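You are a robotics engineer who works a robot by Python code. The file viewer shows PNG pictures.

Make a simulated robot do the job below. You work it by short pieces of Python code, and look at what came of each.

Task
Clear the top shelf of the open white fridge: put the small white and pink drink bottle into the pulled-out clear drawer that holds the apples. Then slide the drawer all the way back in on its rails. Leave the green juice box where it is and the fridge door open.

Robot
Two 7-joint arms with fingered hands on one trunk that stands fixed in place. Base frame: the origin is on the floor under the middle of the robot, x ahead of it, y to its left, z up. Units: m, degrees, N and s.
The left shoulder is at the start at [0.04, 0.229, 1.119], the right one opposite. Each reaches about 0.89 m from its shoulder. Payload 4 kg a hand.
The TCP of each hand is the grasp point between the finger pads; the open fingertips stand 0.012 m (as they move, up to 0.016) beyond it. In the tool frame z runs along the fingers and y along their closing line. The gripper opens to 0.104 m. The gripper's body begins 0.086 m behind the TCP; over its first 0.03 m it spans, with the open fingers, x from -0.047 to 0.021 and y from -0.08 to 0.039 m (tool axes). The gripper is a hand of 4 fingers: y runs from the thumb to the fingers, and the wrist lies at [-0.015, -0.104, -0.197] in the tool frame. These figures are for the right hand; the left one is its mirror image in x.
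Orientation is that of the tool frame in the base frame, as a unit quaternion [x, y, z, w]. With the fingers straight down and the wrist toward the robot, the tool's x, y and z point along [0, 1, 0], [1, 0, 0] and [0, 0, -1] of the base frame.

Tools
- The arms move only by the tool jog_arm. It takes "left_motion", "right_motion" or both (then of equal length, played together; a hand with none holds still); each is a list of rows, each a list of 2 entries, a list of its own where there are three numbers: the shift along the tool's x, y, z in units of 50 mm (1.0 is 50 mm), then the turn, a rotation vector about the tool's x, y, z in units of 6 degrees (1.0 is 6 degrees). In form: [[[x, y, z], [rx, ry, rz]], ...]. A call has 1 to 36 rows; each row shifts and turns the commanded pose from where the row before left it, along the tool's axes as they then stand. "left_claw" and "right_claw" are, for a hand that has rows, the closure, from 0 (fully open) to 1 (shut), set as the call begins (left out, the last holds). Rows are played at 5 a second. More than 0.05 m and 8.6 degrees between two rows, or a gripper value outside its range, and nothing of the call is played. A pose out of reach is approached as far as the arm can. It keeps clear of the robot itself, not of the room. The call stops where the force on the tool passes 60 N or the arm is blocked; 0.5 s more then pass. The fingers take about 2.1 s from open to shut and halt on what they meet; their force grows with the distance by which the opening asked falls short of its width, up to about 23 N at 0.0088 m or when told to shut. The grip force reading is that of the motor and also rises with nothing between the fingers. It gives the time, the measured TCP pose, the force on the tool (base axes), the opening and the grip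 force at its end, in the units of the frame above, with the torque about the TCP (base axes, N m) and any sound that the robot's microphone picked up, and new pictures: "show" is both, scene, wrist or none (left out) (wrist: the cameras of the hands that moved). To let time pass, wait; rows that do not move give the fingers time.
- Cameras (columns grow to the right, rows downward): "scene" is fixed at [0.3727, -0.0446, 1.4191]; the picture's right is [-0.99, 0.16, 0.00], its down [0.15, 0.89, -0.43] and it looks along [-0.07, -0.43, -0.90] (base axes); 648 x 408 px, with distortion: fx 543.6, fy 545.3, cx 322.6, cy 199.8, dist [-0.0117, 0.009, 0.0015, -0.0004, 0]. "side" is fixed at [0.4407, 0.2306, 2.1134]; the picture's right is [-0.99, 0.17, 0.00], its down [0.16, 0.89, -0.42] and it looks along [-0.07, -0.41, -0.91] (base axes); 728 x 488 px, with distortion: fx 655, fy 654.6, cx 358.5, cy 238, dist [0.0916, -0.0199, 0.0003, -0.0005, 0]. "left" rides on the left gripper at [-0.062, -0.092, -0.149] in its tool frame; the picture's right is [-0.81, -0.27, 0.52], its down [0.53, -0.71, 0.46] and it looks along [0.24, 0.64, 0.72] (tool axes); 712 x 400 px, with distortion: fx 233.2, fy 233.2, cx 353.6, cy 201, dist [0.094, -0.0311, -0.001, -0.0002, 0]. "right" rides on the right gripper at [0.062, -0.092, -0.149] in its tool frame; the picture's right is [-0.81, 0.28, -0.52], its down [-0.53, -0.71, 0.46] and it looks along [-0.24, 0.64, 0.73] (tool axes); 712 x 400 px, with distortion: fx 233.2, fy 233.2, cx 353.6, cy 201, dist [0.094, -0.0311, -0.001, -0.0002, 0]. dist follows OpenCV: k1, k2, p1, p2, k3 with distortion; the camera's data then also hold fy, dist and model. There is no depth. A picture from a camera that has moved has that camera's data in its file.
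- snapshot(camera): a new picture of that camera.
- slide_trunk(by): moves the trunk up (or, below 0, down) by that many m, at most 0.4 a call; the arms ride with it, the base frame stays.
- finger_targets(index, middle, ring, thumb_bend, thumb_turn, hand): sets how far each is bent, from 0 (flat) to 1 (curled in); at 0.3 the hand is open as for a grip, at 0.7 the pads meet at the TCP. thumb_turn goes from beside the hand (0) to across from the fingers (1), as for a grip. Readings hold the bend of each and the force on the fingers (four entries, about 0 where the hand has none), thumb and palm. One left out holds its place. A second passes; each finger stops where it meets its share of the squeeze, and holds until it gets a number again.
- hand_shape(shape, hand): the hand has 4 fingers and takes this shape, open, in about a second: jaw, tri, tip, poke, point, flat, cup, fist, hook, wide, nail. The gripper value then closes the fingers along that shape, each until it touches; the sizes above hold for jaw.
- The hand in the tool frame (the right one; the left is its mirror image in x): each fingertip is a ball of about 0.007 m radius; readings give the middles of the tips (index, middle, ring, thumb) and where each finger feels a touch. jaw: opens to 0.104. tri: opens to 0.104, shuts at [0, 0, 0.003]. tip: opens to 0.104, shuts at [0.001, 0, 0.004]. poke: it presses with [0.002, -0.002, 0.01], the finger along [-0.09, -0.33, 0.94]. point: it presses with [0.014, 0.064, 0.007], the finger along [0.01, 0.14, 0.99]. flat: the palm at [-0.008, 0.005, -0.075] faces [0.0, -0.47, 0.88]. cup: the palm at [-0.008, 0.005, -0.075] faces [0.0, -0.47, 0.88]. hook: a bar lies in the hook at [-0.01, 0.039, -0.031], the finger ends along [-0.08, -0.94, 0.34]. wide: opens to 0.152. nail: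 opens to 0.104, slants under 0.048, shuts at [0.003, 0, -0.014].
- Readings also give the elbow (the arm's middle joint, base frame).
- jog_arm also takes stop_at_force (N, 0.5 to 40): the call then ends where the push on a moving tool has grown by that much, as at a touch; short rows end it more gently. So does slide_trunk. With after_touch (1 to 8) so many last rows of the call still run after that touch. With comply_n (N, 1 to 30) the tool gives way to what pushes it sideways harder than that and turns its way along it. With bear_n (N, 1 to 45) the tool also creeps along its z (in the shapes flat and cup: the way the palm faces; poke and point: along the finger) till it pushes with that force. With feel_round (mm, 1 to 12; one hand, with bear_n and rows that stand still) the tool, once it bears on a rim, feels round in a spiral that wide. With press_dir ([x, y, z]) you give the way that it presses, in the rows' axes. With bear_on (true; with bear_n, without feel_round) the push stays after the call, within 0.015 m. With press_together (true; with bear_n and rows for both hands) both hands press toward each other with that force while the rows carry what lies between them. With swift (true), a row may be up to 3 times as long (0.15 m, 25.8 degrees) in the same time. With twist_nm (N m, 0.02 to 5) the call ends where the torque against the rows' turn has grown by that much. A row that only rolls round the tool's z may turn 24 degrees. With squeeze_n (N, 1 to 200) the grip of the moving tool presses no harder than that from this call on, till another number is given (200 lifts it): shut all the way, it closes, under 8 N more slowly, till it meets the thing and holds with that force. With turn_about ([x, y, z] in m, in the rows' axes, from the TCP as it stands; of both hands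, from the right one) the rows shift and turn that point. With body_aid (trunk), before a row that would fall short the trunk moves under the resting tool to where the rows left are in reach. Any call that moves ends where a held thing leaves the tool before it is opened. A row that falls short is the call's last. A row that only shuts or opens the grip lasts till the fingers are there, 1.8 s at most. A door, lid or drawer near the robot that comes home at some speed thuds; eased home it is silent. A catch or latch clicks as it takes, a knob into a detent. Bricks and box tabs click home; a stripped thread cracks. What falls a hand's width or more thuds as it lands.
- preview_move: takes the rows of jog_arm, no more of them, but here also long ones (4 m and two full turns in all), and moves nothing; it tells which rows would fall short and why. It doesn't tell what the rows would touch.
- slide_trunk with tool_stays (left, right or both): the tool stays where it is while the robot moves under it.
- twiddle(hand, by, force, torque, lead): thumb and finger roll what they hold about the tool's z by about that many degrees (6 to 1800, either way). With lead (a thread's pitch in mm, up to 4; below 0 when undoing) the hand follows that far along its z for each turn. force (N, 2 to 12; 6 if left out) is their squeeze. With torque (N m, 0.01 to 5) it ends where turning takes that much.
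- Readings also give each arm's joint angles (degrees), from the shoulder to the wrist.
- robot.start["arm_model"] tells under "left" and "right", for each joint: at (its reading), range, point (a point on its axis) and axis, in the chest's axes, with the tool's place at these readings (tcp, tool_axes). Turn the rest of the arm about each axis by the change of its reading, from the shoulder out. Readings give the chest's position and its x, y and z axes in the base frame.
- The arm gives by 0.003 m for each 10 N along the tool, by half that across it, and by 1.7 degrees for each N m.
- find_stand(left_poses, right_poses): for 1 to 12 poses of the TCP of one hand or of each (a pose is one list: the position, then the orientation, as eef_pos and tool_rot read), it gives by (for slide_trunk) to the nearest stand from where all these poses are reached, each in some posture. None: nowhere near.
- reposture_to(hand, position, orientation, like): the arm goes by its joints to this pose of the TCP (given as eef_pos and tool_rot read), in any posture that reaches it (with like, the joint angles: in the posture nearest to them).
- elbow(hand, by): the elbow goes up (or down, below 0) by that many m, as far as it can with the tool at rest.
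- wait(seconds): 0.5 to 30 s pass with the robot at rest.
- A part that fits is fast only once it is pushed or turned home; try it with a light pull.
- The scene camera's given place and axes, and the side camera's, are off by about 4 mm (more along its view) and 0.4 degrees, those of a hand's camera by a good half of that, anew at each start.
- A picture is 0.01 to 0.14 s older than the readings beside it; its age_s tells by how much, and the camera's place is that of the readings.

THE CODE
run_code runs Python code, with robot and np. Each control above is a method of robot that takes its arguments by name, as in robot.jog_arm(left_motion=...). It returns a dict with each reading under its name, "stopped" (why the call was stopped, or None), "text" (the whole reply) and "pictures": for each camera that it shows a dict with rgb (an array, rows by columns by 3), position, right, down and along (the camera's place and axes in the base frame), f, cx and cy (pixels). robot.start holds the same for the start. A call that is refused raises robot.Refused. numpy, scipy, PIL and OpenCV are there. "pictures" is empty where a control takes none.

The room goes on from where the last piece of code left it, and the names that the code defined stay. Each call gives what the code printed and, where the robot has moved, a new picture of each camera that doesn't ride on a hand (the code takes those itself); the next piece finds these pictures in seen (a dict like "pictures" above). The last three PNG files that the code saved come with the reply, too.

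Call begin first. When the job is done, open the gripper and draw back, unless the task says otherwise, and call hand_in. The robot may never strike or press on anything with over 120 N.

Request:
begin()

```text
The code runs in /workdir/runs/start0.
t: 0.0
left_eef_pos: [0.3794, -0.0494, 0.7288]
left_tool_rot: [0.707, 0.708, -0.001, 0.0]
left_force: [-0.1, -0.5, 0.5]
left_torque: [0.0, -0.04, 0.03]
left_gripper_width: 0.1036
left_grip_force: 0.1
left_shape: jaw
left_bend: [0.3, 0.3, 0.3, 0.3, 0.97]
left_finger forces: [0.0, 0.0, 0.0, 0.1, 0.0, 0.0]
left_fingertips: [[-0.0058, 0.0579, 0.0026], [0.0109, 0.0595, 0.0041], [0.0276, 0.0593, 0.0005], [0.0, -0.059, 0.0021]]
left_joint angles: [14.8, 3.4, -58.7, 118.0, -18.1, -102.3, 53.2]
left_elbow: [0.1427, 0.2246, 0.7864]
right_eef_pos: [0.3529, -0.4986, 0.7561]
right_tool_rot: [0.707, 0.707, 0.001, 0.0]
right_force: [-0.1, -0.3, 0.4]
right_torque: [0.0, 0.01, 0.01]
right_gripper_width: 0.1033
right_grip_force: 0.1
right_shape: jaw
right_bend: [0.3, 0.3, 0.3, 0.3, 0.97]
right_finger forces: [0.0, 0.0, 0.1, 0.1, 0.0, 0.0]
right_fingertips: [[0.0059, 0.0579, 0.0033], [-0.0108, 0.0589, 0.0038], [-0.0271, 0.0592, 0.0004], [0.0004, -0.0591, 0.0025]]
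right_joint angles: [0.4, 110.1, -52.2, 120.4, -5.0, -14.4, 107.2]
right_elbow: [0.0581, -0.5592, 1.2143]
trunk travel left (down, up): [-0.325, 0.182]
chest position: [0.0153, -0.0006, 1.1186]
chest axes: [[0.9999, 0.0, -0.0132], [0.0, 1.0, 0.0], [0.0132, 0.0, 0.9999]]
at 0 s; pictures: scene, side
```

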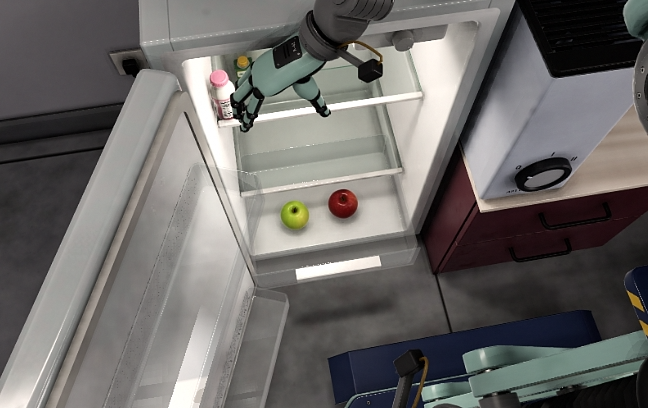

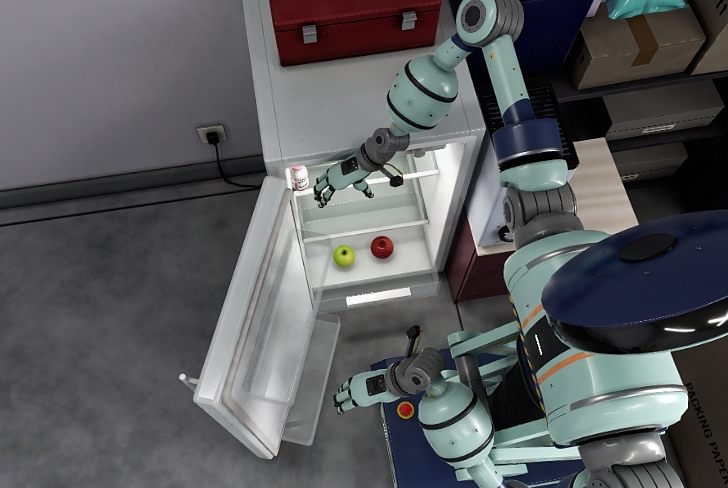

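```python
from PIL import Image
import cv2
print(robot.start.keys())
print(robot.start['arm_model'])
pics={}
for c in ['scene','side','left','right']:
    r=robot.snapshot(camera=c)
    p=r['pictures'][c]; pics[c]=p
    print(c,{k:v for k,v in p.items() if k!='rgb'})
Image.fromarray(pics['scene']['rgb']).resize((1944,1224),Image.LANCZOS).save('scene.png')
Image.fromarray(pics['side']['rgb'][100:400,180:560]).resize((1520,1200),Image.LANCZOS).save('side.png')
Image.fromarray(np.vstack([pics['left']['rgb'],pics['right']['rgb']])).resize((1424,1600),Image.LANCZOS).save('wr.png')
```

```text
dict_keys(['stopped', 'text', 't', 'left_eef_pos', 'left_tool_rot', 'left_force', 'left_torque', 'left_gripper_width', 'left_grip_force', 'left_shape', 'left_bend', 'left_finger forces', 'left_fingertips', 'left_joint angles', 'left_elbow', 'right_eef_pos', 'right_tool_rot', 'right_force', 'right_torque', 'right_gripper_width', 'right_grip_force', 'right_shape', 'right_bend', 'right_finger forces', 'right_fingertips', 'right_joint angles', 'right_elbow', 'trunk travel left (down, up)', 'chest position', 'chest axes', 'pictures', 'arm_model'])
{'left': {'at': [14.76, 3.37, -58.69, 118.02, -18.13, -102.27, 53.17], 'range': [[-66.0, 170.0], [-23.0, 147.0], [-147.0, 147.0], [2.0, 144.0], [-164.0, 164.0], [-115.0, 115.0], [-172.0, 172.0]], 'point': [[0.0252, 0.158, 0.0007], [0.0252, 0.2289, 0.0007], [0.0528, 0.235, -0.0987], [0.1329, 0.2233, -0.3279], [0.1805, 0.1338, -0.2988], [0.251, -0.0336, -0.1847], [0.2852, -0.0336, -0.2278]], 'axis': [[0.0, -1.0, 0.0], [0.9636, 0.0, 0.2675], [-0.267, -0.0588, 0.9619], [-0.8151, -0.5187, -0.258], [-0.3284, 0.7806, -0.5318], [-0.6261, -0.6015, -0.4962], [-0.6213, 0.0003, 0.7836]], 'slides': [False, False, False, False, False, False, False], 'tcp': [0.3603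, -0.0488, -0.3793], 'tool_axes': [[-0.0019, 1.0, -0.0018], [0.9997, 0.0019, 0.0246], [0.0246, -0.0018, -0.9997]]}, 'right': {'at': [0.43, 110.05, -52.24, 120.37, -5.04, -14.43, 107.16], 'range': [[-66.0, 170.0], [-23.0, 147.0], [-147.0, 147.0], [2.0, 144.0], [-164.0, 164.0], [-115.0, 115.0], [-172.0, 172.0]], 'point': [[0.0252, -0.1579, 0.0007], [0.0252, -0.2289, 0.0007], [0.0245, -0.3259, 0.0362], [0.0419, -0.5607, 0.0966], [0.1064, -0.5652, 0.0133], [0.2233, -0.5135, -0.1589], [0.2575, -0.5134, -0.202]], 'axis': [[0.0, -1.0, 0.0], [-0.9998, 0.0, -0.0207], [-0.0071, -0.9394, 0.3428], [0.7785, 0.21, 0.5915], [0.5451, 0.241, -0.803], [0.7481, 0.2925, 0.5956], [0.6222, 0.0028, -0.7829]], 'slides': [False, False, False, False, False, False, False], 'tcp': [0.3328, -0.4978, -0.3534], 'tool_axes': [[0.0003, 1.0, 0.0038], [0.9997, -0.0004, 0.0257], [0.0257, 0.0038, -0.9997]]}}
scene {'position': array([ 0.3727, -0.0446,  1.4191]), 'right': array([-0.9864,  0.1645,  0.    ]), 'down': array([ 0.1484,  0.8898, -0.4315]), 'along': array([-0.071 , -0.4257, -0.9021]), 'f': 543.6, 'cx': 322.6, 'cy': 199.8, 'fy': 545.3, 'dist': array([-0.0117,  0.009 ,  0.0015, -0.0004,  0.    ]), 'model': 'radial', 'age_s': 0.043}
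side {'position': array([0.4407, 0.2306, 2.1134]), 'right': array([-0.9853,  0.1711,  0.    ]), 'down': array([ 0.1553,  0.8945, -0.4193]), 'along': array([-0.0717, -0.4131, -0.9079]), 'f': 655.0, 'cx': 358.5, 'cy': 238.0, 'fy': 654.6, 'dist': array([ 0.0916, -0.0199,  0.0003, -0.0005,  0.    ]), 'model': 'radial', 'age_s': 0.024}
left {'position': array([ 0.2885, -0.1104,  0.8778]), 'right': array([-0.2743, -0.8118, -0.5155]), 'down': array([-0.7159,  0.5303, -0.4541]), 'along': array([ 0.6421,  0.2445, -0.7267]), 'f': 233.2, 'cx': 353.6, 'cy': 201.0, 'fy': 233.2, 'dist': array([ 0.094 , -0.0311, -0.001 , -0.0002,  0.    ]), 'model': 'radial', 'age_s': 0.049}
right {'position': array([ 0.2612, -0.4363,  0.9053]), 'right': array([ 0.2755, -0.8116,  0.5151]), 'down': array([-0.7143, -0.5315, -0.4554]), 'along': array([ 0.6434, -0.2425, -0.7261]), 'f': 233.2, 'cx': 353.6, 'cy': 201.0, 'fy': 233.2, 'dist': array([ 0.094 , -0.0311, -0.001 , -0.0002,  0.    ]), 'model': 'radial', 'age_s': 0.023}
at 0 s; pictures: scene.png, side.png, wr.png
```

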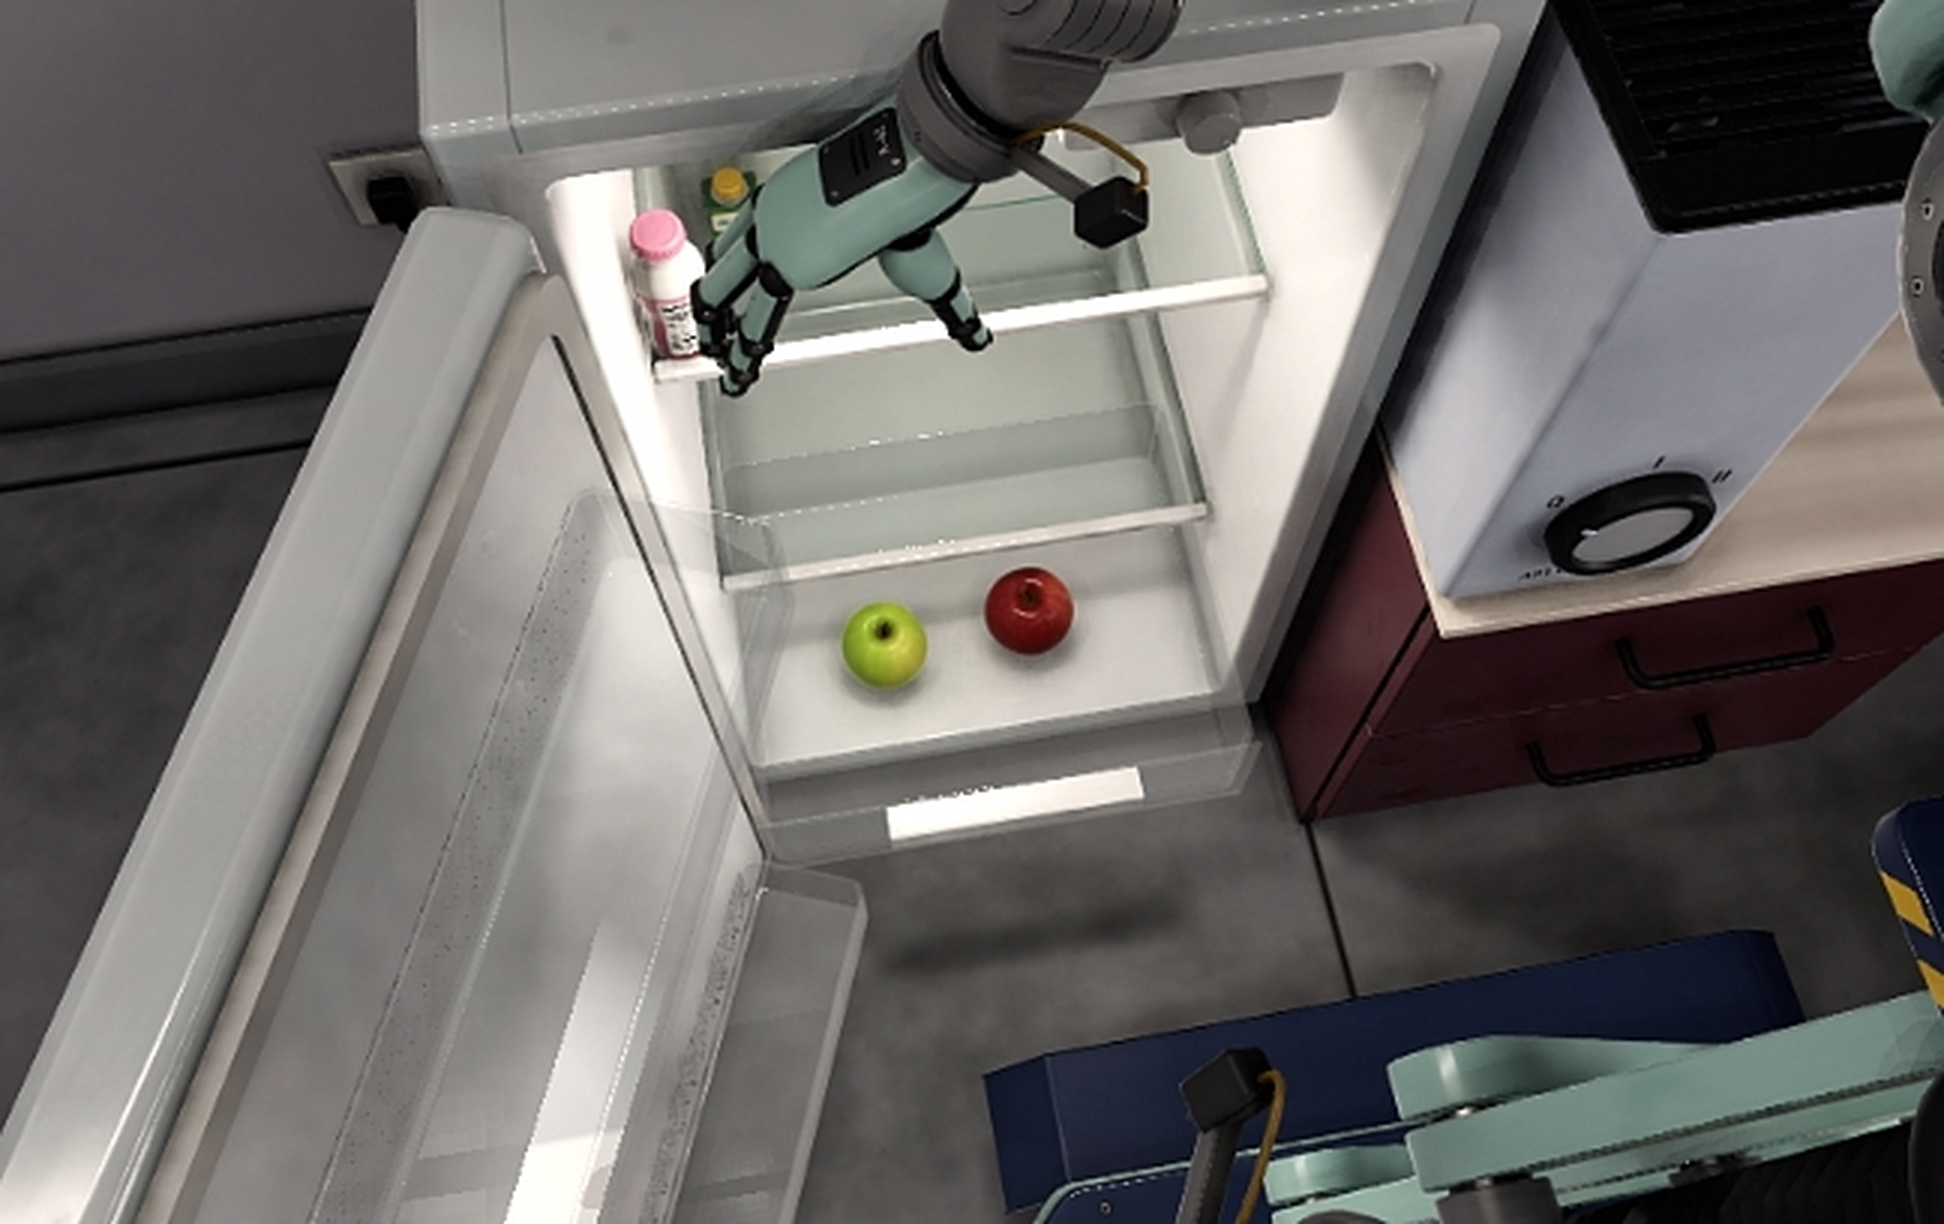

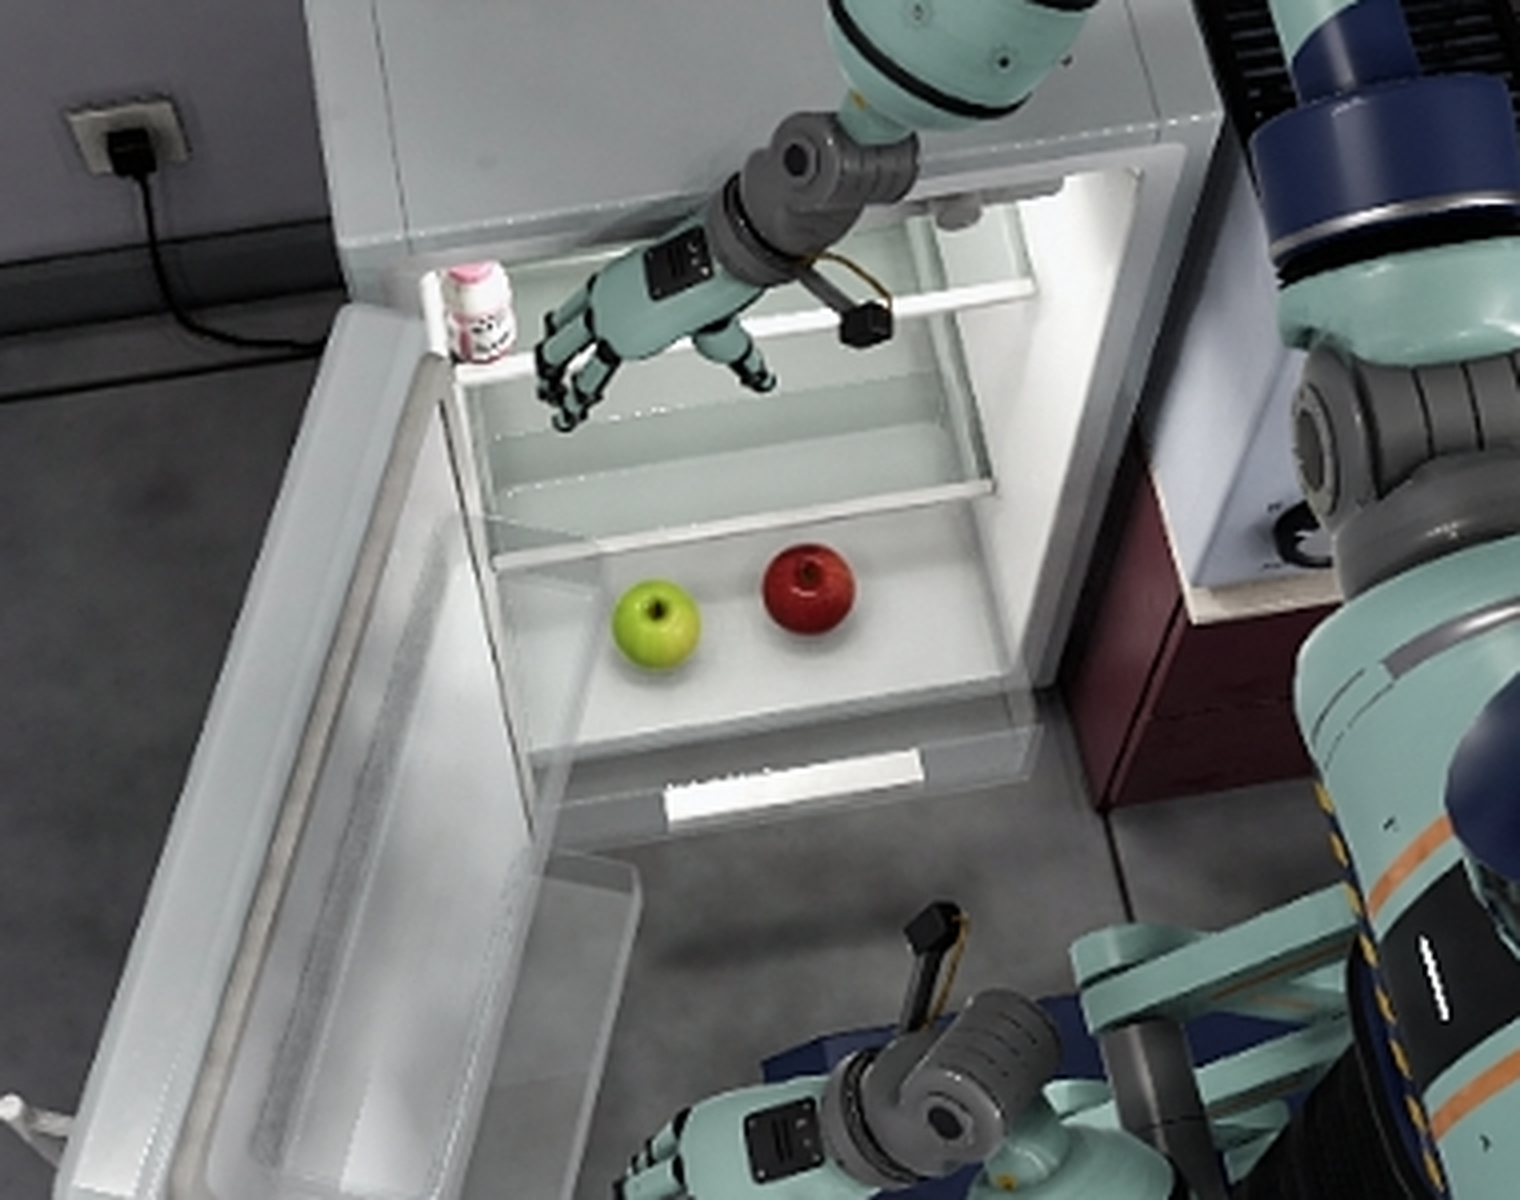

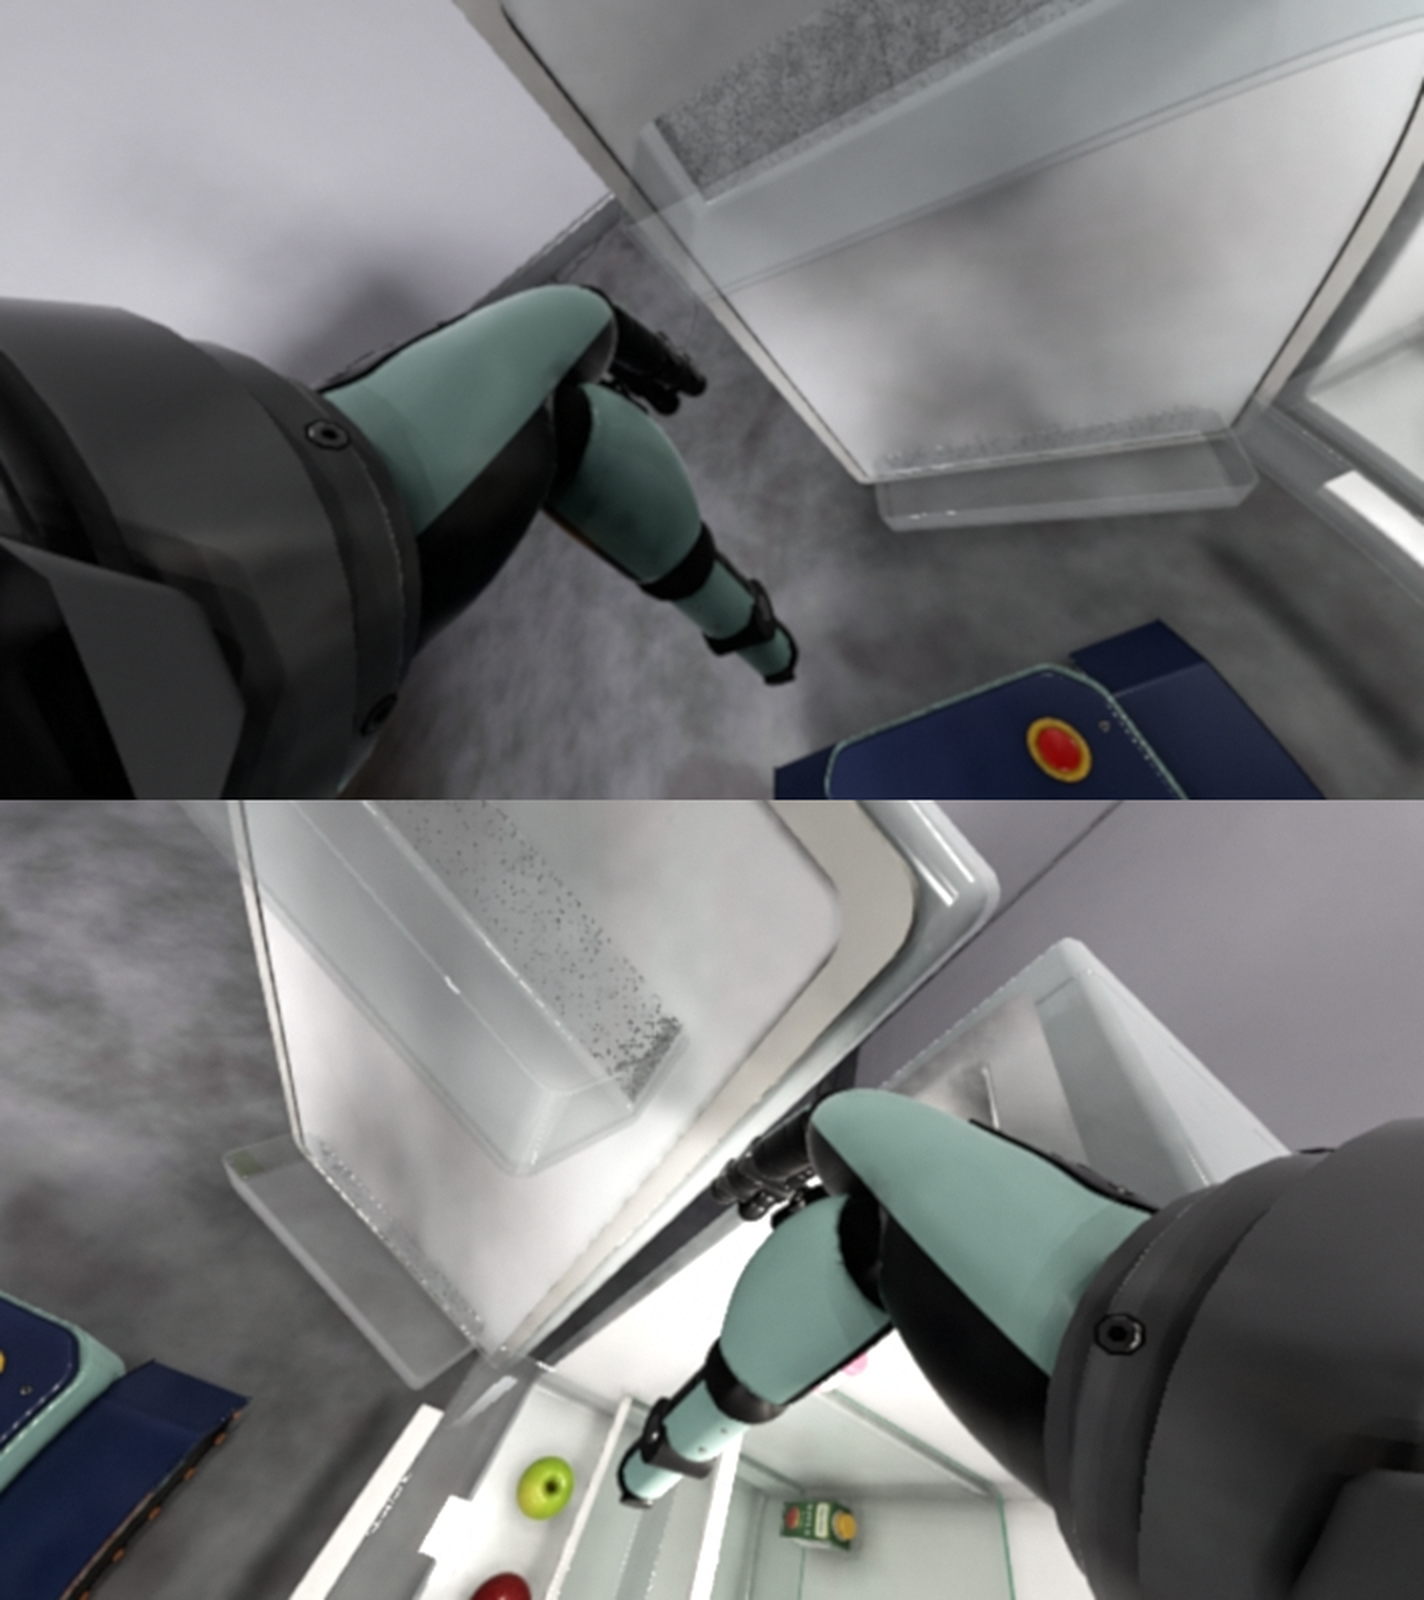

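```python
from scipy.spatial.transform import Rotation as Rot
np.set_printoptions(precision=4,suppress=True,linewidth=160)
def Kof(p): return np.array([[p['f'],0,p['cx']],[0,p.get('fy',p['f']),p['cy']],[0,0,1.]])
def Rof(p):
    R=np.array([p['right'],p['down'],p['along']]).T
    return R
def ray(p,uv):
    x=cv2.undistortPointsIter(np.array([[uv]],float),Kof(p),np.array(p['dist'],float),None,None,(3,100,1e-9))[0,0] if hasattr(cv2,'undistortPointsIter') else cv2.undistortPoints(np.array([[uv]],float),Kof(p),np.array(p['dist'],float))[0,0]
    d=Rof(p)@np.array([x[0],x[1],1]); return np.array(p['position']),d/np.linalg.norm(d)
def proj(p,X):
    X=np.atleast_2d(X).astype(float); Xc=(X-p['position'])@Rof(p)
    return cv2.projectPoints(Xc,np.zeros(3),np.zeros(3),Kof(p),np.array(p['dist'],float))[0][:,0]
def tri(*obs):
    A=np.zeros((3,3));b=np.zeros(3);rs=[]
    for p,uv in obs:
        o,d=ray(p,uv);M=np.eye(3)-np.outer(d,d);A+=M;b+=M@o;rs.append((o,M))
    X=np.linalg.solve(A,b); return X,[round(float(np.linalg.norm(M@(X-o))),4) for o,M in rs]
def hit(p,uv,ax,val):
    o,d=ray(p,uv); return o+d*(val-o[ax])/d[ax]
P0=dict(pics)
S=lambda u,v:(P0['scene'],((u+.5)/3-.5,(v+.5)/3-.5))
D=lambda u,v:(P0['side'],((u+.5)/4-.5+180,(v+.5)/4-.5+100))
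L=lambda u,v:(P0['left'],((u+.5)/2-.5,(v+.5)/2-.5))
Rr=lambda u,v:(P0['right'],((u+.5)/2-.5,(v-800+.5)/2-.5))
for n,o in dict(tsL=[S(655,372),D(458,378)],tsR=[S(1268,287),D(1033,289)],lsL=[S(722,583),D(495,563),Rr(625,1400)],lsR=[S(1207,511),D(993,487)],
 green=[S(884,645),D(656,626),Rr(545,1487)],red=[S(1029,610),D(808,589)],h1=[S(888,808),D(665,790),Rr(443,1412),L(1353,472)],h2=[S(1140,768),D(920,750)],h3=[S(1143,797),D(923,778)],h4=[S(890,840),D(668,823),Rr(423,1405),L(1325,484)],
 cap=[S(656,229),D(470,262),Rr(857,1360)],ftl=[S(425,135),D(340,245),Rr(1070,942)],opL=[S(548,185),D(424,277)],opR=[S(1435,65),D(1140,170)],juice=[S(728,180),Rr(848,1526)],
 doortop=[S(430,212),D(350,308),Rr(997,885)],lowbin=[S(862,900),D(638,880),Rr(415,1385),L(1255,485)]).items():
    print(n,*tri(*o))
```

```text
tsL [ 0.4667 -0.6077  0.6058] [0.0012, 0.0012]
tsR [ 0.0682 -0.6498  0.5393] [0.0041, 0.0041]
lsL [ 0.4693 -0.6595  0.2119] [0.0074, 0.0049, 0.0026]
lsR [ 0.0624 -0.6597  0.2105] [0.0053, 0.0053]
green [ 0.3472 -0.6243  0.1206] [0.0042, 0.0061, 0.002]
red [ 0.251  -0.5023  0.419 ] [0.0039, 0.0039]
h1 [ 0.3685 -0.4509  0.2018] [0.0019, 0.0067, 0.0023, 0.0065]
h2 [ 0.1209 -0.5463 -0.0785] [0.0006, 0.0006]
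h3 [ 0.1313 -0.5028 -0.0308] [0.0005, 0.0005]
h4 [ 0.3696 -0.4273  0.1969] [0.0017, 0.0068, 0.0029, 0.0063]
cap [ 0.4488 -0.6839  0.6363] [0.0066, 0.0074, 0.0059]
ftl [ 0.517  -0.5503  0.8824] [0.0046, 0.0043, 0.0027]
opL [ 0.4724 -0.5242  0.8733] [0.0013, 0.0013]
opR [ 0.0654 -0.5458  0.8461] [0.0056, 0.0056]
juice [ 0.4233 -0.9841  0.3252] [0.0002, 0.0002]
doortop [ 0.5168 -0.511   0.8793] [0.0044, 0.0042, 0.0015]
lowbin [ 0.3977 -0.4034  0.1452] [0.004, 0.0068, 0.0066, 0.0104]
at 0 s; pictures: none, as the robot has not moved
```

```python
from scipy.optimize import least_squares
AM=robot.start['arm_model']
st=dict(robot.start)
def fk(hand,q,cp=None,ca=None):
    m=AM[hand]; cp=np.array(st['chest position'] if cp is None else cp); ca=np.array(st['chest axes'] if ca is None else ca).T
    R=np.eye(3);t=np.zeros(3);pts=[]
    for i in range(7):
        p=np.array(m['point'][i]);a=np.array(m['axis'][i]);a=a/np.linalg.norm(a)
        pts.append(cp+ca@(R@p+t))
        Ri=Rot.from_rotvec(a*np.radians(q[i]-m['at'][i])).as_matrix()
        t=R@(p-Ri@p)+t;R=R@Ri
    return cp+ca@(R@np.array(m['tcp'])+t), ca@R@np.array(m['tool_axes']).T, np.array(pts)
for h in ['left','right']:
    p,R,pts=fk(h,st[h+'_joint angles']);print(p,st[h+'_eef_pos'],Rot.from_matrix(R).as_quat());print(pts); print((pts-p)@R)
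for n,o in dict(ubin_top=[S(770,520),D(605,548),Rr(550,1090)],ubin_door=[S(585,492),Rr(683,1025)],ubin_bot=[S(790,600),Rr(520,1170)],
  cabtop=[S(1443,637),D(1195,622)],cabbot=[S(1312,822),D(1105,812)],base=[S(985,1075),D(762,1065),L(1160,620),Rr(250,1398)],drR=[S(1262,742),D(1042,725)]).items():
    print(n,*tri(*o))
print(hit(*S(1312,822),2,0), hit(*S(1443,637),1,-0.5),hit(*S(1660,232),1,-0.52))
print(robot.start['text'])
```

```text
[ 0.3707 -0.0492  0.7345] [0.3794, -0.0494, 0.7288] [0.7063 0.7079 0.0036 0.0043]
[[ 0.0405  0.1574  1.119 ]
 [ 0.0405  0.2283  1.119 ]
 [ 0.0669  0.2345  1.0192]
 [ 0.1441  0.2229  0.789 ]
 [ 0.1921  0.1334  0.8175]
 [ 0.264  -0.0341  0.9305]
 [ 0.2976 -0.0341  0.887 ]]
[[ 0.2069 -0.3254 -0.3884]
 [ 0.2778 -0.3252 -0.3885]
 [ 0.284  -0.3    -0.2885]
 [ 0.2725 -0.2253 -0.0574]
 [ 0.1828 -0.1773 -0.0852]
 [ 0.0151 -0.1044 -0.1973]
 [ 0.0151 -0.0713 -0.1533]]
[ 0.3434 -0.4982  0.7611] [0.3529, -0.4986, 0.7561] [0.7073 0.7069 0.0059 0.0027]
[[ 0.0405 -0.1585  1.119 ]
 [ 0.0405 -0.2295  1.119 ]
 [ 0.0403 -0.3265  1.1546]
 [ 0.0585 -0.5612  1.2149]
 [ 0.1219 -0.5657  1.1308]
 [ 0.2365 -0.514   0.957 ]
 [ 0.2701 -0.5139  0.9135]]
[[ 0.3412 -0.2987 -0.36  ]
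 [ 0.2702 -0.2987 -0.3603]
 [ 0.1733 -0.2984 -0.3964]
 [-0.0611 -0.2793 -0.4576]
 [-0.066  -0.2169 -0.3727]
 [-0.015  -0.1045 -0.1973]
 [-0.015  -0.0714 -0.1533]]
ubin_top [ 0.3992 -0.407   0.7559] [0.0074, 0.0066, 0.0011]
ubin_door [ 0.4862 -0.4377  0.7605] [0.0016, 0.0016]
ubin_bot [ 0.4036 -0.4072  0.6842] [0.001, 0.001]
cabtop [-0.0152 -0.433   0.4215] [0.0031, 0.0031]
cabbot [-0.0274 -0.4623 -0.0731] [0.0029, 0.0029]
base [ 0.325  -0.2585  0.0827] [0.0025, 0.0071, 0.0073, 0.0012]
drR [ 0.0446 -0.4875  0.1065] [0.0029, 0.0029]
[-0.0094 -0.4443  0.    ] [-0.0787 -0.5     0.2593] [-0.0746 -0.52    0.7326]
t: 0.0
left_eef_pos: [0.3794, -0.0494, 0.7288]
left_tool_rot: [0.707, 0.708, -0.001, 0.0]
left_force: [-0.1, -0.5, 0.5]
left_torque: [0.0, -0.04, 0.03]
left_gripper_width: 0.1036
left_grip_force: 0.1
left_shape: jaw
left_bend: [0.3, 0.3, 0.3, 0.3, 0.97]
left_finger forces: [0.0, 0.0, 0.0, 0.1, 0.0, 0.0]
left_fingertips: [[-0.0058, 0.0579, 0.0026], [0.0109, 0.0595, 0.0041], [0.0276, 0.0593, 0.0005], [0.0, -0.059, 0.0021]]
left_joint angles: [14.8, 3.4, -58.7, 118.0, -18.1, -102.3, 53.2]
left_elbow: [0.1427, 0.2246, 0.7864]
right_eef_pos: [0.3529, -0.4986, 0.7561]
right_tool_rot: [0.707, 0.707, 0.001, 0.0]
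right_force: [-0.1, -0.3, 0.4]
right_torque: [0.0, 0.01, 0.01]
right_gripper_width: 0.1033
right_grip_force: 0.1
right_shape: jaw
right_bend: [0.3, 0.3, 0.3, 0.3, 0.97]
right_finger forces: [0.0, 0.0, 0.1, 0.1, 0.0, 0.0]
right_fingertips: [[0.0059, 0.0579, 0.0033], [-0.0108, 0.0589, 0.0038], [-0.0271, 0.0592, 0.0004], [0.0004, -0.0591, 0.0025]]
right_joint angles: [0.4, 110.1, -52.2, 120.4, -5.0, -14.4, 107.2]
right_elbow: [0.0581, -0.5592, 1.2143]
trunk travel left (down, up): [-0.325, 0.182]
chest position: [0.0153, -0.0006, 1.1186]
chest axes: [[0.9999, 0.0, -0.0132], [0.0, 1.0, 0.0], [0.0132, 0.0, 0.9999]]
at 0 s; pictures: none, as the robot has not moved
```

```python
def unit(v): v=np.array(v,float); return v/np.linalg.norm(v)
def Rzy(z,y):
    z=unit(z);y=np.array(y,float);y=unit(y-z*(y@z));return np.array([np.cross(y,z),y,z]).T
def ik(hand,p,R,dz=0,n=30,seed=0,q0=None):
    rg=np.array(AM[hand]['range']);rng=np.random.default_rng(seed);out=[]
    cp=np.array(robot.start['chest position'])+[0,0,dz]
    def f(q,qs):
        pp,RR,_=fk(hand,q,cp); return np.r_[(pp-p),0.2*Rot.from_matrix(RR@R.T).as_rotvec(),1e-6*(q-qs)]
    for i in range(n):
        qs=rng.uniform(rg[:,0]+3,rg[:,1]-3) if q0 is None else np.clip(q0,rg[:,0]+3,rg[:,1]-3)
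        s=least_squares(f,qs,bounds=(rg[:,0]+2,rg[:,1]-2),args=(qs,),max_nfev=40)
        if np.linalg.norm(s.fun[:6])<2e-3: out.append((s.x,fk(hand,s.x,cp)[2]))
        if q0 is not None: break
    return out
def RB(yaw,pitch):
    # tool z heading yaw (deg from +x toward -y), pitched down
    a=np.radians(yaw);b=np.radians(pitch)
    return Rzy([np.cos(a)*np.cos(b),-np.sin(a)*np.cos(b),-np.sin(b)],[-np.sin(a),-np.cos(a),0])
import time
t0=time.time()
for p,R,dz in [((0.44,-0.69,0.61),RB(40,30),-0.15),((0.3,-0.48,0.68),RB(40,30),0),((0.25,-0.52,0.16),RB(40,45),-0.3)]:
    print(p,dz)
    for q,pts in sorted(ik('right',np.array(p),R,dz,n=14),key=lambda s:s[1][3][1]): print(np.round(q),pts[3],pts[5])
print(time.time()-t0)
```

```text
(0.44, -0.69, 0.61) -0.15
[  37.   75.  -74.   92.   10.  -85. -164.] [ 0.1193 -0.5541  0.8796] [ 0.3706 -0.4953  0.6956]
[  73.   74. -119.   92. -162.   83.   27.] [ 0.1539 -0.5524  0.9198] [ 0.3705 -0.4953  0.6956]
[  78.   73. -125.   92.   19.  -82. -152.] [ 0.1598 -0.5511  0.9256] [ 0.3706 -0.4953  0.6956]
[ -3.  54.  -9.  92. -13. -84. 168.] [ 0.0613 -0.5071  0.7638] [ 0.3706 -0.4953  0.6957]
[ -2.  33.  13.  92. 149.  75. -34.] [ 0.0626 -0.4217  0.6823] [ 0.3705 -0.4953  0.6955]
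[  84.    2.  134.   92. -125.   25.  105.] [ 0.38   -0.2661  0.9143] [ 0.3705 -0.4953  0.6957]
[  69.   -8.  113.   92. -159.   11.  159.] [ 0.3576 -0.2098  0.8325] [ 0.3706 -0.4953  0.6957]
[  57.  -11.   98.   92.  146.   13. -133.] [ 0.3254 -0.1923  0.7766] [ 0.3706 -0.4953  0.6956]
(0.3, -0.48, 0.68) 0
[  63.   55. -133.  115. -155.  113.   66.] [ 0.2231 -0.4981  1.0004] [ 0.2305 -0.2853  0.7656]
[  62.   55. -133.  115.   25. -113. -114.] [ 0.2231 -0.4981  1.0003] [ 0.2306 -0.2853  0.7656]
[  62.   55. -133.  115.   25. -113. -114.] [ 0.2231 -0.4981  1.0003] [ 0.2306 -0.2853  0.7656]
[-15.  48. -33. 115. 153. 112.  11.] [ 0.0019 -0.474   0.8775] [ 0.2305 -0.2853  0.7656]
(0.25, -0.52, 0.16) -0.3
[  28.   45. -109.   73.   17.  -81. -129.] [ 0.1559 -0.4536  0.5823] [ 0.2022 -0.3434  0.2888]
[  30.   45. -112.   73. -162.   81.   52.] [ 0.161  -0.4523  0.5836] [ 0.2021 -0.3435  0.2889]
[  30.   45. -112.   73. -162.   81.   52.] [ 0.1611 -0.4523  0.5836] [ 0.2021 -0.3435  0.2889]
[  32.   44. -116.   73.   20.  -80. -126.] [ 0.1701 -0.4494  0.5857] [ 0.2022 -0.3434  0.2888]
[ -8.  38. -43.  73. 162.  81.  20.] [ 0.0223 -0.4273  0.536 ] [ 0.2021 -0.3434  0.2889]
[168. 145. 145.  74. 157.  79.  16.] [ 0.0043 -0.4141  0.5288] [ 0.2001 -0.3439  0.2898]
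[-18.   7.  10.  73. -55. -59. 170.] [-0.0373 -0.277   0.4854] [ 0.2022 -0.3435  0.2889]
[ 44. -11. 141.  73. -93.  28.  98.] [ 0.2616 -0.185   0.5568] [ 0.2021 -0.3435  0.2889]
[ 43. -12. 138.  73.  89. -26. -82.] [ 0.2552 -0.1768  0.5531] [ 0.2022 -0.3434  0.2888]
[ 32. -20. 116.  73. 116. -12. -92.] [ 0.2057 -0.1374  0.5295] [ 0.2022 -0.3434  0.2888]
[ 31. -21. 114.  73. 122. -11. -96.] [ 0.199  -0.1342  0.5268] [ 0.2022 -0.3434  0.2888]
[  4. -21.  68.  73. -95. -21. 155.] [ 0.0762 -0.1325  0.489 ] [ 0.2022 -0.3435  0.2889]
8.277740716934204
at 0 s; pictures: none, as the robot has not moved
```

```python
def box(c0,c1,yaw=0,org=(0,0,0)): return (np.array(c0,float),np.array(c1,float),Rot.from_euler('z',yaw,degrees=True).as_matrix(),np.array(org,float))
OB=dict(wallP=box((0.47,-1.1,0),(0.52,-0.55,0.885)),wallM=box((0.02,-1.1,0),(0.065,-0.55,0.885)),top=box((0.02,-1.1,0.84),(0.52,-0.55,0.885)),
 thermo=box((0.1,-0.75,0.78),(0.26,-0.57,0.84)),tshelf=box((0.06,-1.1,0.53),(0.47,-0.65,0.545)),lshelf=box((0.06,-1.1,0.2),(0.47,-0.65,0.215)),
 door=box((0,0,0.05),(0.07,0.52,0.885),-15,(0.465,-0.52,0)),ubin=box((-0.095,0.07,0.675),(0,0.48,0.765),-15,(0.465,-0.52,0)),lbin=box((-0.095,0.07,0.07),(0,0.48,0.16),-15,(0.465,-0.52,0)),
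 cab=box((-0.5,-1,0),(-0.005,-0.42,0.43)),heater=box((-0.3,-1,0.4),(-0.01,-0.45,0.87)),base=box((-0.3,-0.27,0),(0.34,0.27,0.12)),base2=box((-0.3,-0.2,0),(0.33,0.2,0.27)),
 tool=box((0.05,-1.1,0.88),(0.47,-0.78,1.1)),drF=box((0.07,-0.465,0.09),(0.46,-0.43,0.205)))
def sd(X,b):
    Y=(X-b[3])@b[2];q=np.maximum(b[0]-Y,Y-b[1]);return np.linalg.norm(np.maximum(q,0),axis=1)+np.minimum(q.max(1),0)
def seg(a,b,r,n=6): return [np.r_[np.array(a)+(np.array(b)-np.array(a))*t,r] for t in np.linspace(0,1,n)]
HS=np.array(seg((-0.015,-0.104,-0.197),(-0.015,-0.05,-0.125),0.042,4)+seg((-0.012,-0.04,-0.11),(-0.012,0.015,-0.07),0.036,3)+seg((0.008,0.03,-0.06),(0.006,0.062,-0.02),0.012,3)+seg((-0.033,0.03,-0.06),(-0.03,0.062,-0.02),0.012,3)
   +[np.r_[0.006,0.059,0.003,0.008],np.r_[-0.028,0.06,0,0.008]]+seg((0,-0.04,-0.07),(0,-0.06,0.002),0.011,4)+[np.r_[0.062,-0.092,-0.149,0.025]])
def spheres(p,R,pts=None):
    Sx=np.c_[p+HS[:,:3]@R.T,HS[:,3]]
    if pts is not None: Sx=np.vstack([Sx,seg(pts[1],pts[3],0.06),seg(pts[3],pts[3]+(pts[5]-pts[3])*0.7,0.06),seg(pts[3],pts[5],0.04)])
    return Sx
def clear(Sx,k=3):
    d={n:float((sd(Sx[:,:3],b)-Sx[:,3]).min()) for n,b in OB.items()}
    return [(n,round(v,3)) for n,v in sorted(d.items(),key=lambda t:t[1])[:k]]
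def armclear(pts,k=2): return clear(np.array(seg(pts[1],pts[3],0.06)+seg(pts[3],pts[3]+(pts[5]-pts[3])*0.7,0.06)+seg(pts[3],pts[5],0.04)),k)
for p,R,dz in [((0.44,-0.69,0.61),RB(10,25),-0.2),((0.28,-0.55,0.68),RB(10,25),-0.15),((0.3,-0.52,0.14),RB(-10,70),-0.3)]:
    print(p,dz,clear(spheres(np.array(p),R)))
    for q,pts in sorted(ik('right',np.array(p),R,dz,n=22),key=lambda s:s[1][3][1]): print(np.round(q),pts[3],pts[5],armclear(pts))
```

```text
(0.44, -0.69, 0.61) -0.2 [('wallP', 0.007), ('tshelf', 0.032), ('thermo', 0.061)]
[  36.   92.  -82.  101.  -14.  -57. -154.] [ 0.0552 -0.5747  0.9063] [ 0.2759 -0.5549  0.6798] [('top', -0.07), ('thermo', -0.057)]
[  79.   92. -123.  101.  -14.  -57. -156.] [ 0.0491 -0.5747  0.9002] [ 0.2759 -0.5549  0.6798] [('top', -0.076), ('thermo', -0.059)]
[ -42.  102.  -14.  101.  -12.  -60. -140.] [ 0.1054 -0.568   0.9465] [ 0.2759 -0.5549  0.6797] [('top', -0.073), ('thermo', -0.053)]
[-31.  55.  20. 101. -13. -47. 158.] [-0.0325 -0.5179  0.7426] [ 0.2758 -0.5549  0.6798] [('heater', -0.083), ('wallM', -0.038)]
[ 84.  10. 128. 101.  10. -62. -45.] [ 0.3709 -0.3159  0.8646] [ 0.2758 -0.5549  0.6797] [('ubin', 0.005), ('thermo', 0.047)]
[ 65.   0. 110. 101.  14. -57. -19.] [ 0.3494 -0.2592  0.7664] [ 0.2758 -0.555   0.6797] [('ubin', 0.022), ('thermo', 0.063)]
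[ 26.  -1.  72. 101.  12. -46.  35.] [ 0.1998 -0.2547  0.6131] [ 0.2757 -0.555   0.6797] [('thermo', 0.063), ('ubin', 0.084)]
(0.28, -0.55, 0.68) -0.15 [('thermo', 0.047), ('wallM', 0.085), ('heater', 0.089)]
[  22.  102.  -92.  138.  -28.  -89. -141.] [ 0.0234 -0.5726  1.0086] [ 0.1159 -0.4149  0.7497] [('wallM', -0.014), ('top', -0.014)]
[  33.  103. -102.  138.  151.   88.   36.] [ 0.0102 -0.5722  1.0038] [ 0.1157 -0.415   0.7497] [('wallM', -0.015), ('top', -0.015)]
[ 166.   76.  119.  138.  -25.  -93. -133.] [ 0.0689 -0.57    1.022 ] [ 0.1159 -0.4149  0.7497] [('top', -0.009), ('wallM', -0.004)]
[  69.  108. -132.  138.  -31.  -83. -153.] [-0.0437 -0.5647  0.9789] [ 0.1159 -0.4149  0.7498] [('heater', -0.024), ('wallM', -0.015)]
[ 142.   70.  137.  138.  -22.  -97. -125.] [ 0.1185 -0.5606  1.0311] [ 0.1158 -0.4149  0.7497] [('top', -0.002), ('wallM', 0.018)]
[130.  65. 144. 138. 162. 100.  63.] [ 0.1566 -0.5486  1.0342] [ 0.1158 -0.415   0.7498] [('top', 0.005), ('wallM', 0.039)]
[129.  64. 145. 138. 162. 100.  63.] [ 0.1592 -0.5477  1.0342] [ 0.1158 -0.415   0.7498] [('top', 0.005), ('wallM', 0.04)]
[ -58.  121.  -32.  138.  -15. -102. -110.] [ 0.1944 -0.5324  1.0333] [ 0.1158 -0.4149  0.7497] [('top', 0.013), ('thermo', 0.049)]
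[-55.  23.  33. 138. -24. -50. 146.] [-0.1984 -0.3789  0.7686] [ 0.1158 -0.4149  0.7498] [('heater', -0.009), ('wallM', 0.086)]
[-54.  22.  34. 138. 157.  50. -36.] [-0.1979 -0.372   0.763 ] [ 0.1158 -0.4149  0.7497] [('heater', -0.006), ('wallM', 0.088)]
[ 78.   4. 139. 138.  21. -97. -40.] [ 0.3706 -0.2766  0.8774] [ 0.1158 -0.4149  0.7497] [('ubin', 0.067), ('heater', 0.091)]
[  75.    1.  137.  138. -157.   96.  145.] [ 0.3675 -0.2572  0.8601] [ 0.1158 -0.4149  0.7498] [('ubin', 0.056), ('heater', 0.091)]
[  54.  -16.  120.  138. -149.   82.  170.] [ 0.3068 -0.1622  0.7589] [ 0.1158 -0.4149  0.7498] [('ubin', 0.09), ('heater', 0.091)]
[ 50. -18. 116. 138.  32. -79.  -5.] [ 0.2878 -0.149   0.7411] [ 0.1158 -0.415   0.7497] [('heater', 0.091), ('wallM', 0.104)]
[  -8.  -20.   67.  138. -157.   50. -128.] [ 0.007  -0.1396  0.6368] [ 0.1158 -0.4149  0.7497] [('heater', 0.09), ('wallM', 0.104)]
(0.3, -0.52, 0.14) -0.3 [('drF', -0.015), ('lshelf', 0.067), ('lbin', 0.095)]
[  5.  55. -69.  75. -13. -50. 169.] [ 0.0712 -0.4966  0.6016] [ 0.2015 -0.4312  0.3202] [('wallM', -0.006), ('heater', 0.015)]
[  32.   55. -113.   75.   -5.  -53. -170.] [ 0.1467 -0.4957  0.6256] [ 0.2015 -0.4312  0.3202] [('wallM', 0.038), ('heater', 0.069)]
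[  32.   55. -113.   75.   -5.  -53. -170.] [ 0.1467 -0.4957  0.6256] [ 0.2015 -0.4312  0.3202] [('wallM', 0.038), ('heater', 0.069)]
[  1.  54. -63.  75. -14. -50. 166.] [ 0.06   -0.4937  0.5968] [ 0.2015 -0.4312  0.3202] [('wallM', -0.004), ('heater', 0.007)]
[-12.  47. -37.  75. 162.  46. -29.] [ 0.0133 -0.4702  0.5722] [ 0.2014 -0.4313  0.3202] [('heater', -0.037), ('wallM', 0.02)]
[168. 133. 144.  75. 162.  46. -30.] [ 0.0117 -0.469   0.5712] [ 0.2014 -0.4313  0.3202] [('heater', -0.038), ('wallM', 0.021)]
[-21.  25.   2.  75. -23. -37. 114.] [-0.0411 -0.3753  0.5162] [ 0.2015 -0.4313  0.3203] [('cab', -0.007), ('heater', 0.007)]
[-20.  19.  10.  75. 157.  35. -76.] [-0.0422 -0.3463  0.5042] [ 0.2014 -0.4312  0.3202] [('cab', 0.003), ('heater', 0.028)]
[ -15.    5.   29.   75.  162.   29. -104.] [-0.0224 -0.276   0.4821] [ 0.2015 -0.4312  0.3202] [('cab', 0.05), ('drF', 0.075)]
[  49.    2.  145.   75. -158.   42.   95.] [ 0.2819 -0.2579  0.573 ] [ 0.2015 -0.4313  0.3203] [('drF', 0.075), ('ubin', 0.121)]
[ 46.  -2. 139.  75.  22. -40. -78.] [ 0.2718 -0.239   0.5621] [ 0.2014 -0.4312  0.3202] [('drF', 0.075), ('ubin', 0.139)]
[ 43.  -5. 133.  75.  23. -38. -72.] [ 0.2612 -0.2245  0.5528] [ 0.2014 -0.4312  0.3202] [('drF', 0.075), ('wallM', 0.141)]
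[ 43.  -5. 133.  75.  23. -38. -71.] [ 0.2601 -0.2232  0.5519] [ 0.2014 -0.4312  0.3202] [('drF', 0.075), ('wallM', 0.141)]
[  23.  -14.   98.   75. -162.   29.  149.] [ 0.1698 -0.1743  0.503 ] [ 0.2015 -0.4313  0.3203] [('drF', 0.075), ('base2', 0.116)]
at 0 s; pictures: none, as the robot has not moved
```

```python
def simpath(qa,qb,dz,n=11):
    cp=np.array(robot.start['chest position'])+[0,0,dz]
    for t in np.linspace(0,1,n):
        q=np.array(qa)*(1-t)+np.array(qb)*t;p,R,pts=fk('right',q,cp)
        print(round(t,1),p,pts[3],pts[5],clear(spheres(p,R,pts),2))
qa=st['right_joint angles']
for p,R in [((0.40,-0.48,0.98),RB(10,25)),((0.36,-0.48,0.95),RB(10,45))]:
    s=ik('right',np.array(p),R,0.17,q0=np.array([20,10,50,120,10,-60,50.]))
    print(s[0][0]);simpath(qa,s[0][0],0.17)
```

```text
[-12.2294 -13.5451  33.074  131.1076 -21.7456 -44.8306  90.8838]
0.0 [ 0.3434 -0.4982  0.9311] [ 0.0585 -0.5612  1.3849] [ 0.2365 -0.514   1.127 ] [('top', 0.044), ('door', 0.07)]
0.1 [ 0.3978 -0.4114  0.9243] [ 0.063  -0.5736  1.3142] [ 0.2658 -0.4627  1.0975] [('door', 0.044), ('top', 0.114)]
0.2 [ 0.4449 -0.3383  0.9432] [ 0.0638 -0.5714  1.2429] [ 0.2888 -0.4148  1.0841] [('door', 0.061), ('ubin', 0.149)]
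0.3 [ 0.4844 -0.2881  0.9803] [ 0.061  -0.5549  1.1739] [ 0.306  -0.3756  1.0831] [('door', 0.102), ('ubin', 0.176)]
0.4 [ 0.5152 -0.2661  1.0255] [ 0.0551 -0.5251  1.1102] [ 0.3173 -0.3484  1.0897] [('door', 0.115), ('wallM', 0.167)]
0.5 [ 0.5355 -0.273   1.0675] [ 0.0464 -0.4833  1.0542] [ 0.3224 -0.3339  1.0982] [('wallM', 0.122), ('top', 0.122)]
0.6 [ 0.5429 -0.3047  1.0958] [ 0.0359 -0.4312  1.0081] [ 0.3208 -0.3306  1.1038] [('heater', 0.087), ('wallM', 0.111)]
0.7 [ 0.5347 -0.3528  1.1027] [ 0.0243 -0.3708  0.9738] [ 0.3117 -0.335   1.1025] [('heater', 0.075), ('wallM', 0.14)]
0.8 [ 0.5088 -0.4063  1.0842] [ 0.0128 -0.3046  0.9526] [ 0.2945 -0.3423  1.0926] [('heater', 0.109), ('door', 0.17)]
0.9 [ 0.4638 -0.4526  1.0414] [ 0.0022 -0.2351  0.9453] [ 0.2691 -0.3473  1.0743] [('door', 0.132), ('top', 0.135)]
1.0 [ 0.4  -0.48  0.98] [-0.0062 -0.1651  0.9525] [ 0.2358 -0.345   1.0498] [('top', 0.063), ('door', 0.105)]
[-14.4154  -6.5551  30.4076 135.3808 -21.5098 -68.86    83.8322]
0.0 [ 0.3434 -0.4982  0.9311] [ 0.0585 -0.5612  1.3849] [ 0.2365 -0.514   1.127 ] [('top', 0.044), ('door', 0.07)]
0.1 [ 0.3963 -0.4214  0.9238] [ 0.063  -0.5733  1.3182] [ 0.2633 -0.4629  1.0989] [('door', 0.045), ('top', 0.104)]
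0.2 [ 0.4421 -0.3572  0.9388] [ 0.0636 -0.5724  1.2508] [ 0.284  -0.4152  1.0861] [('door', 0.058), ('ubin', 0.144)]
0.3 [ 0.4801 -0.3138  0.9695] [ 0.0603 -0.5588  1.1853] [ 0.299  -0.3758  1.0853] [('door', 0.094), ('ubin', 0.166)]
0.4 [ 0.5088 -0.2959  1.0069] [ 0.0535 -0.5332  1.1241] [ 0.3085 -0.3478  1.0922] [('door', 0.1), ('top', 0.178)]
0.5 [ 0.5259 -0.3039  1.0409] [ 0.0437 -0.4966  1.0693] [ 0.3125 -0.332   1.1021] [('door', 0.118), ('wallM', 0.132)]
0.6 [ 0.5288 -0.3336  1.0622] [ 0.0316 -0.4504  1.0231] [ 0.3104 -0.3273  1.1102] [('heater', 0.099), ('wallM', 0.11)]
0.7 [ 0.515  -0.3771  1.0643] [ 0.0182 -0.3962  0.9869] [ 0.3015 -0.3311  1.1131] [('heater', 0.072), ('wallM', 0.124)]
0.8 [ 0.4824 -0.4236  1.0443] [ 0.0045 -0.336   0.962 ] [ 0.2853 -0.3394  1.1087] [('heater', 0.087), ('door', 0.133)]
0.9 [ 0.4303 -0.4614  1.0042] [-0.0085 -0.2717  0.9493] [ 0.2615 -0.3475  1.0969] [('top', 0.101), ('door', 0.11)]
1.0 [ 0.36 -0.48  0.95] [-0.0196 -0.2056  0.9493] [ 0.2303 -0.3511  1.0789] [('top', 0.039), ('thermo', 0.11)]
at 0 s; pictures: none, as the robot has not moved
```

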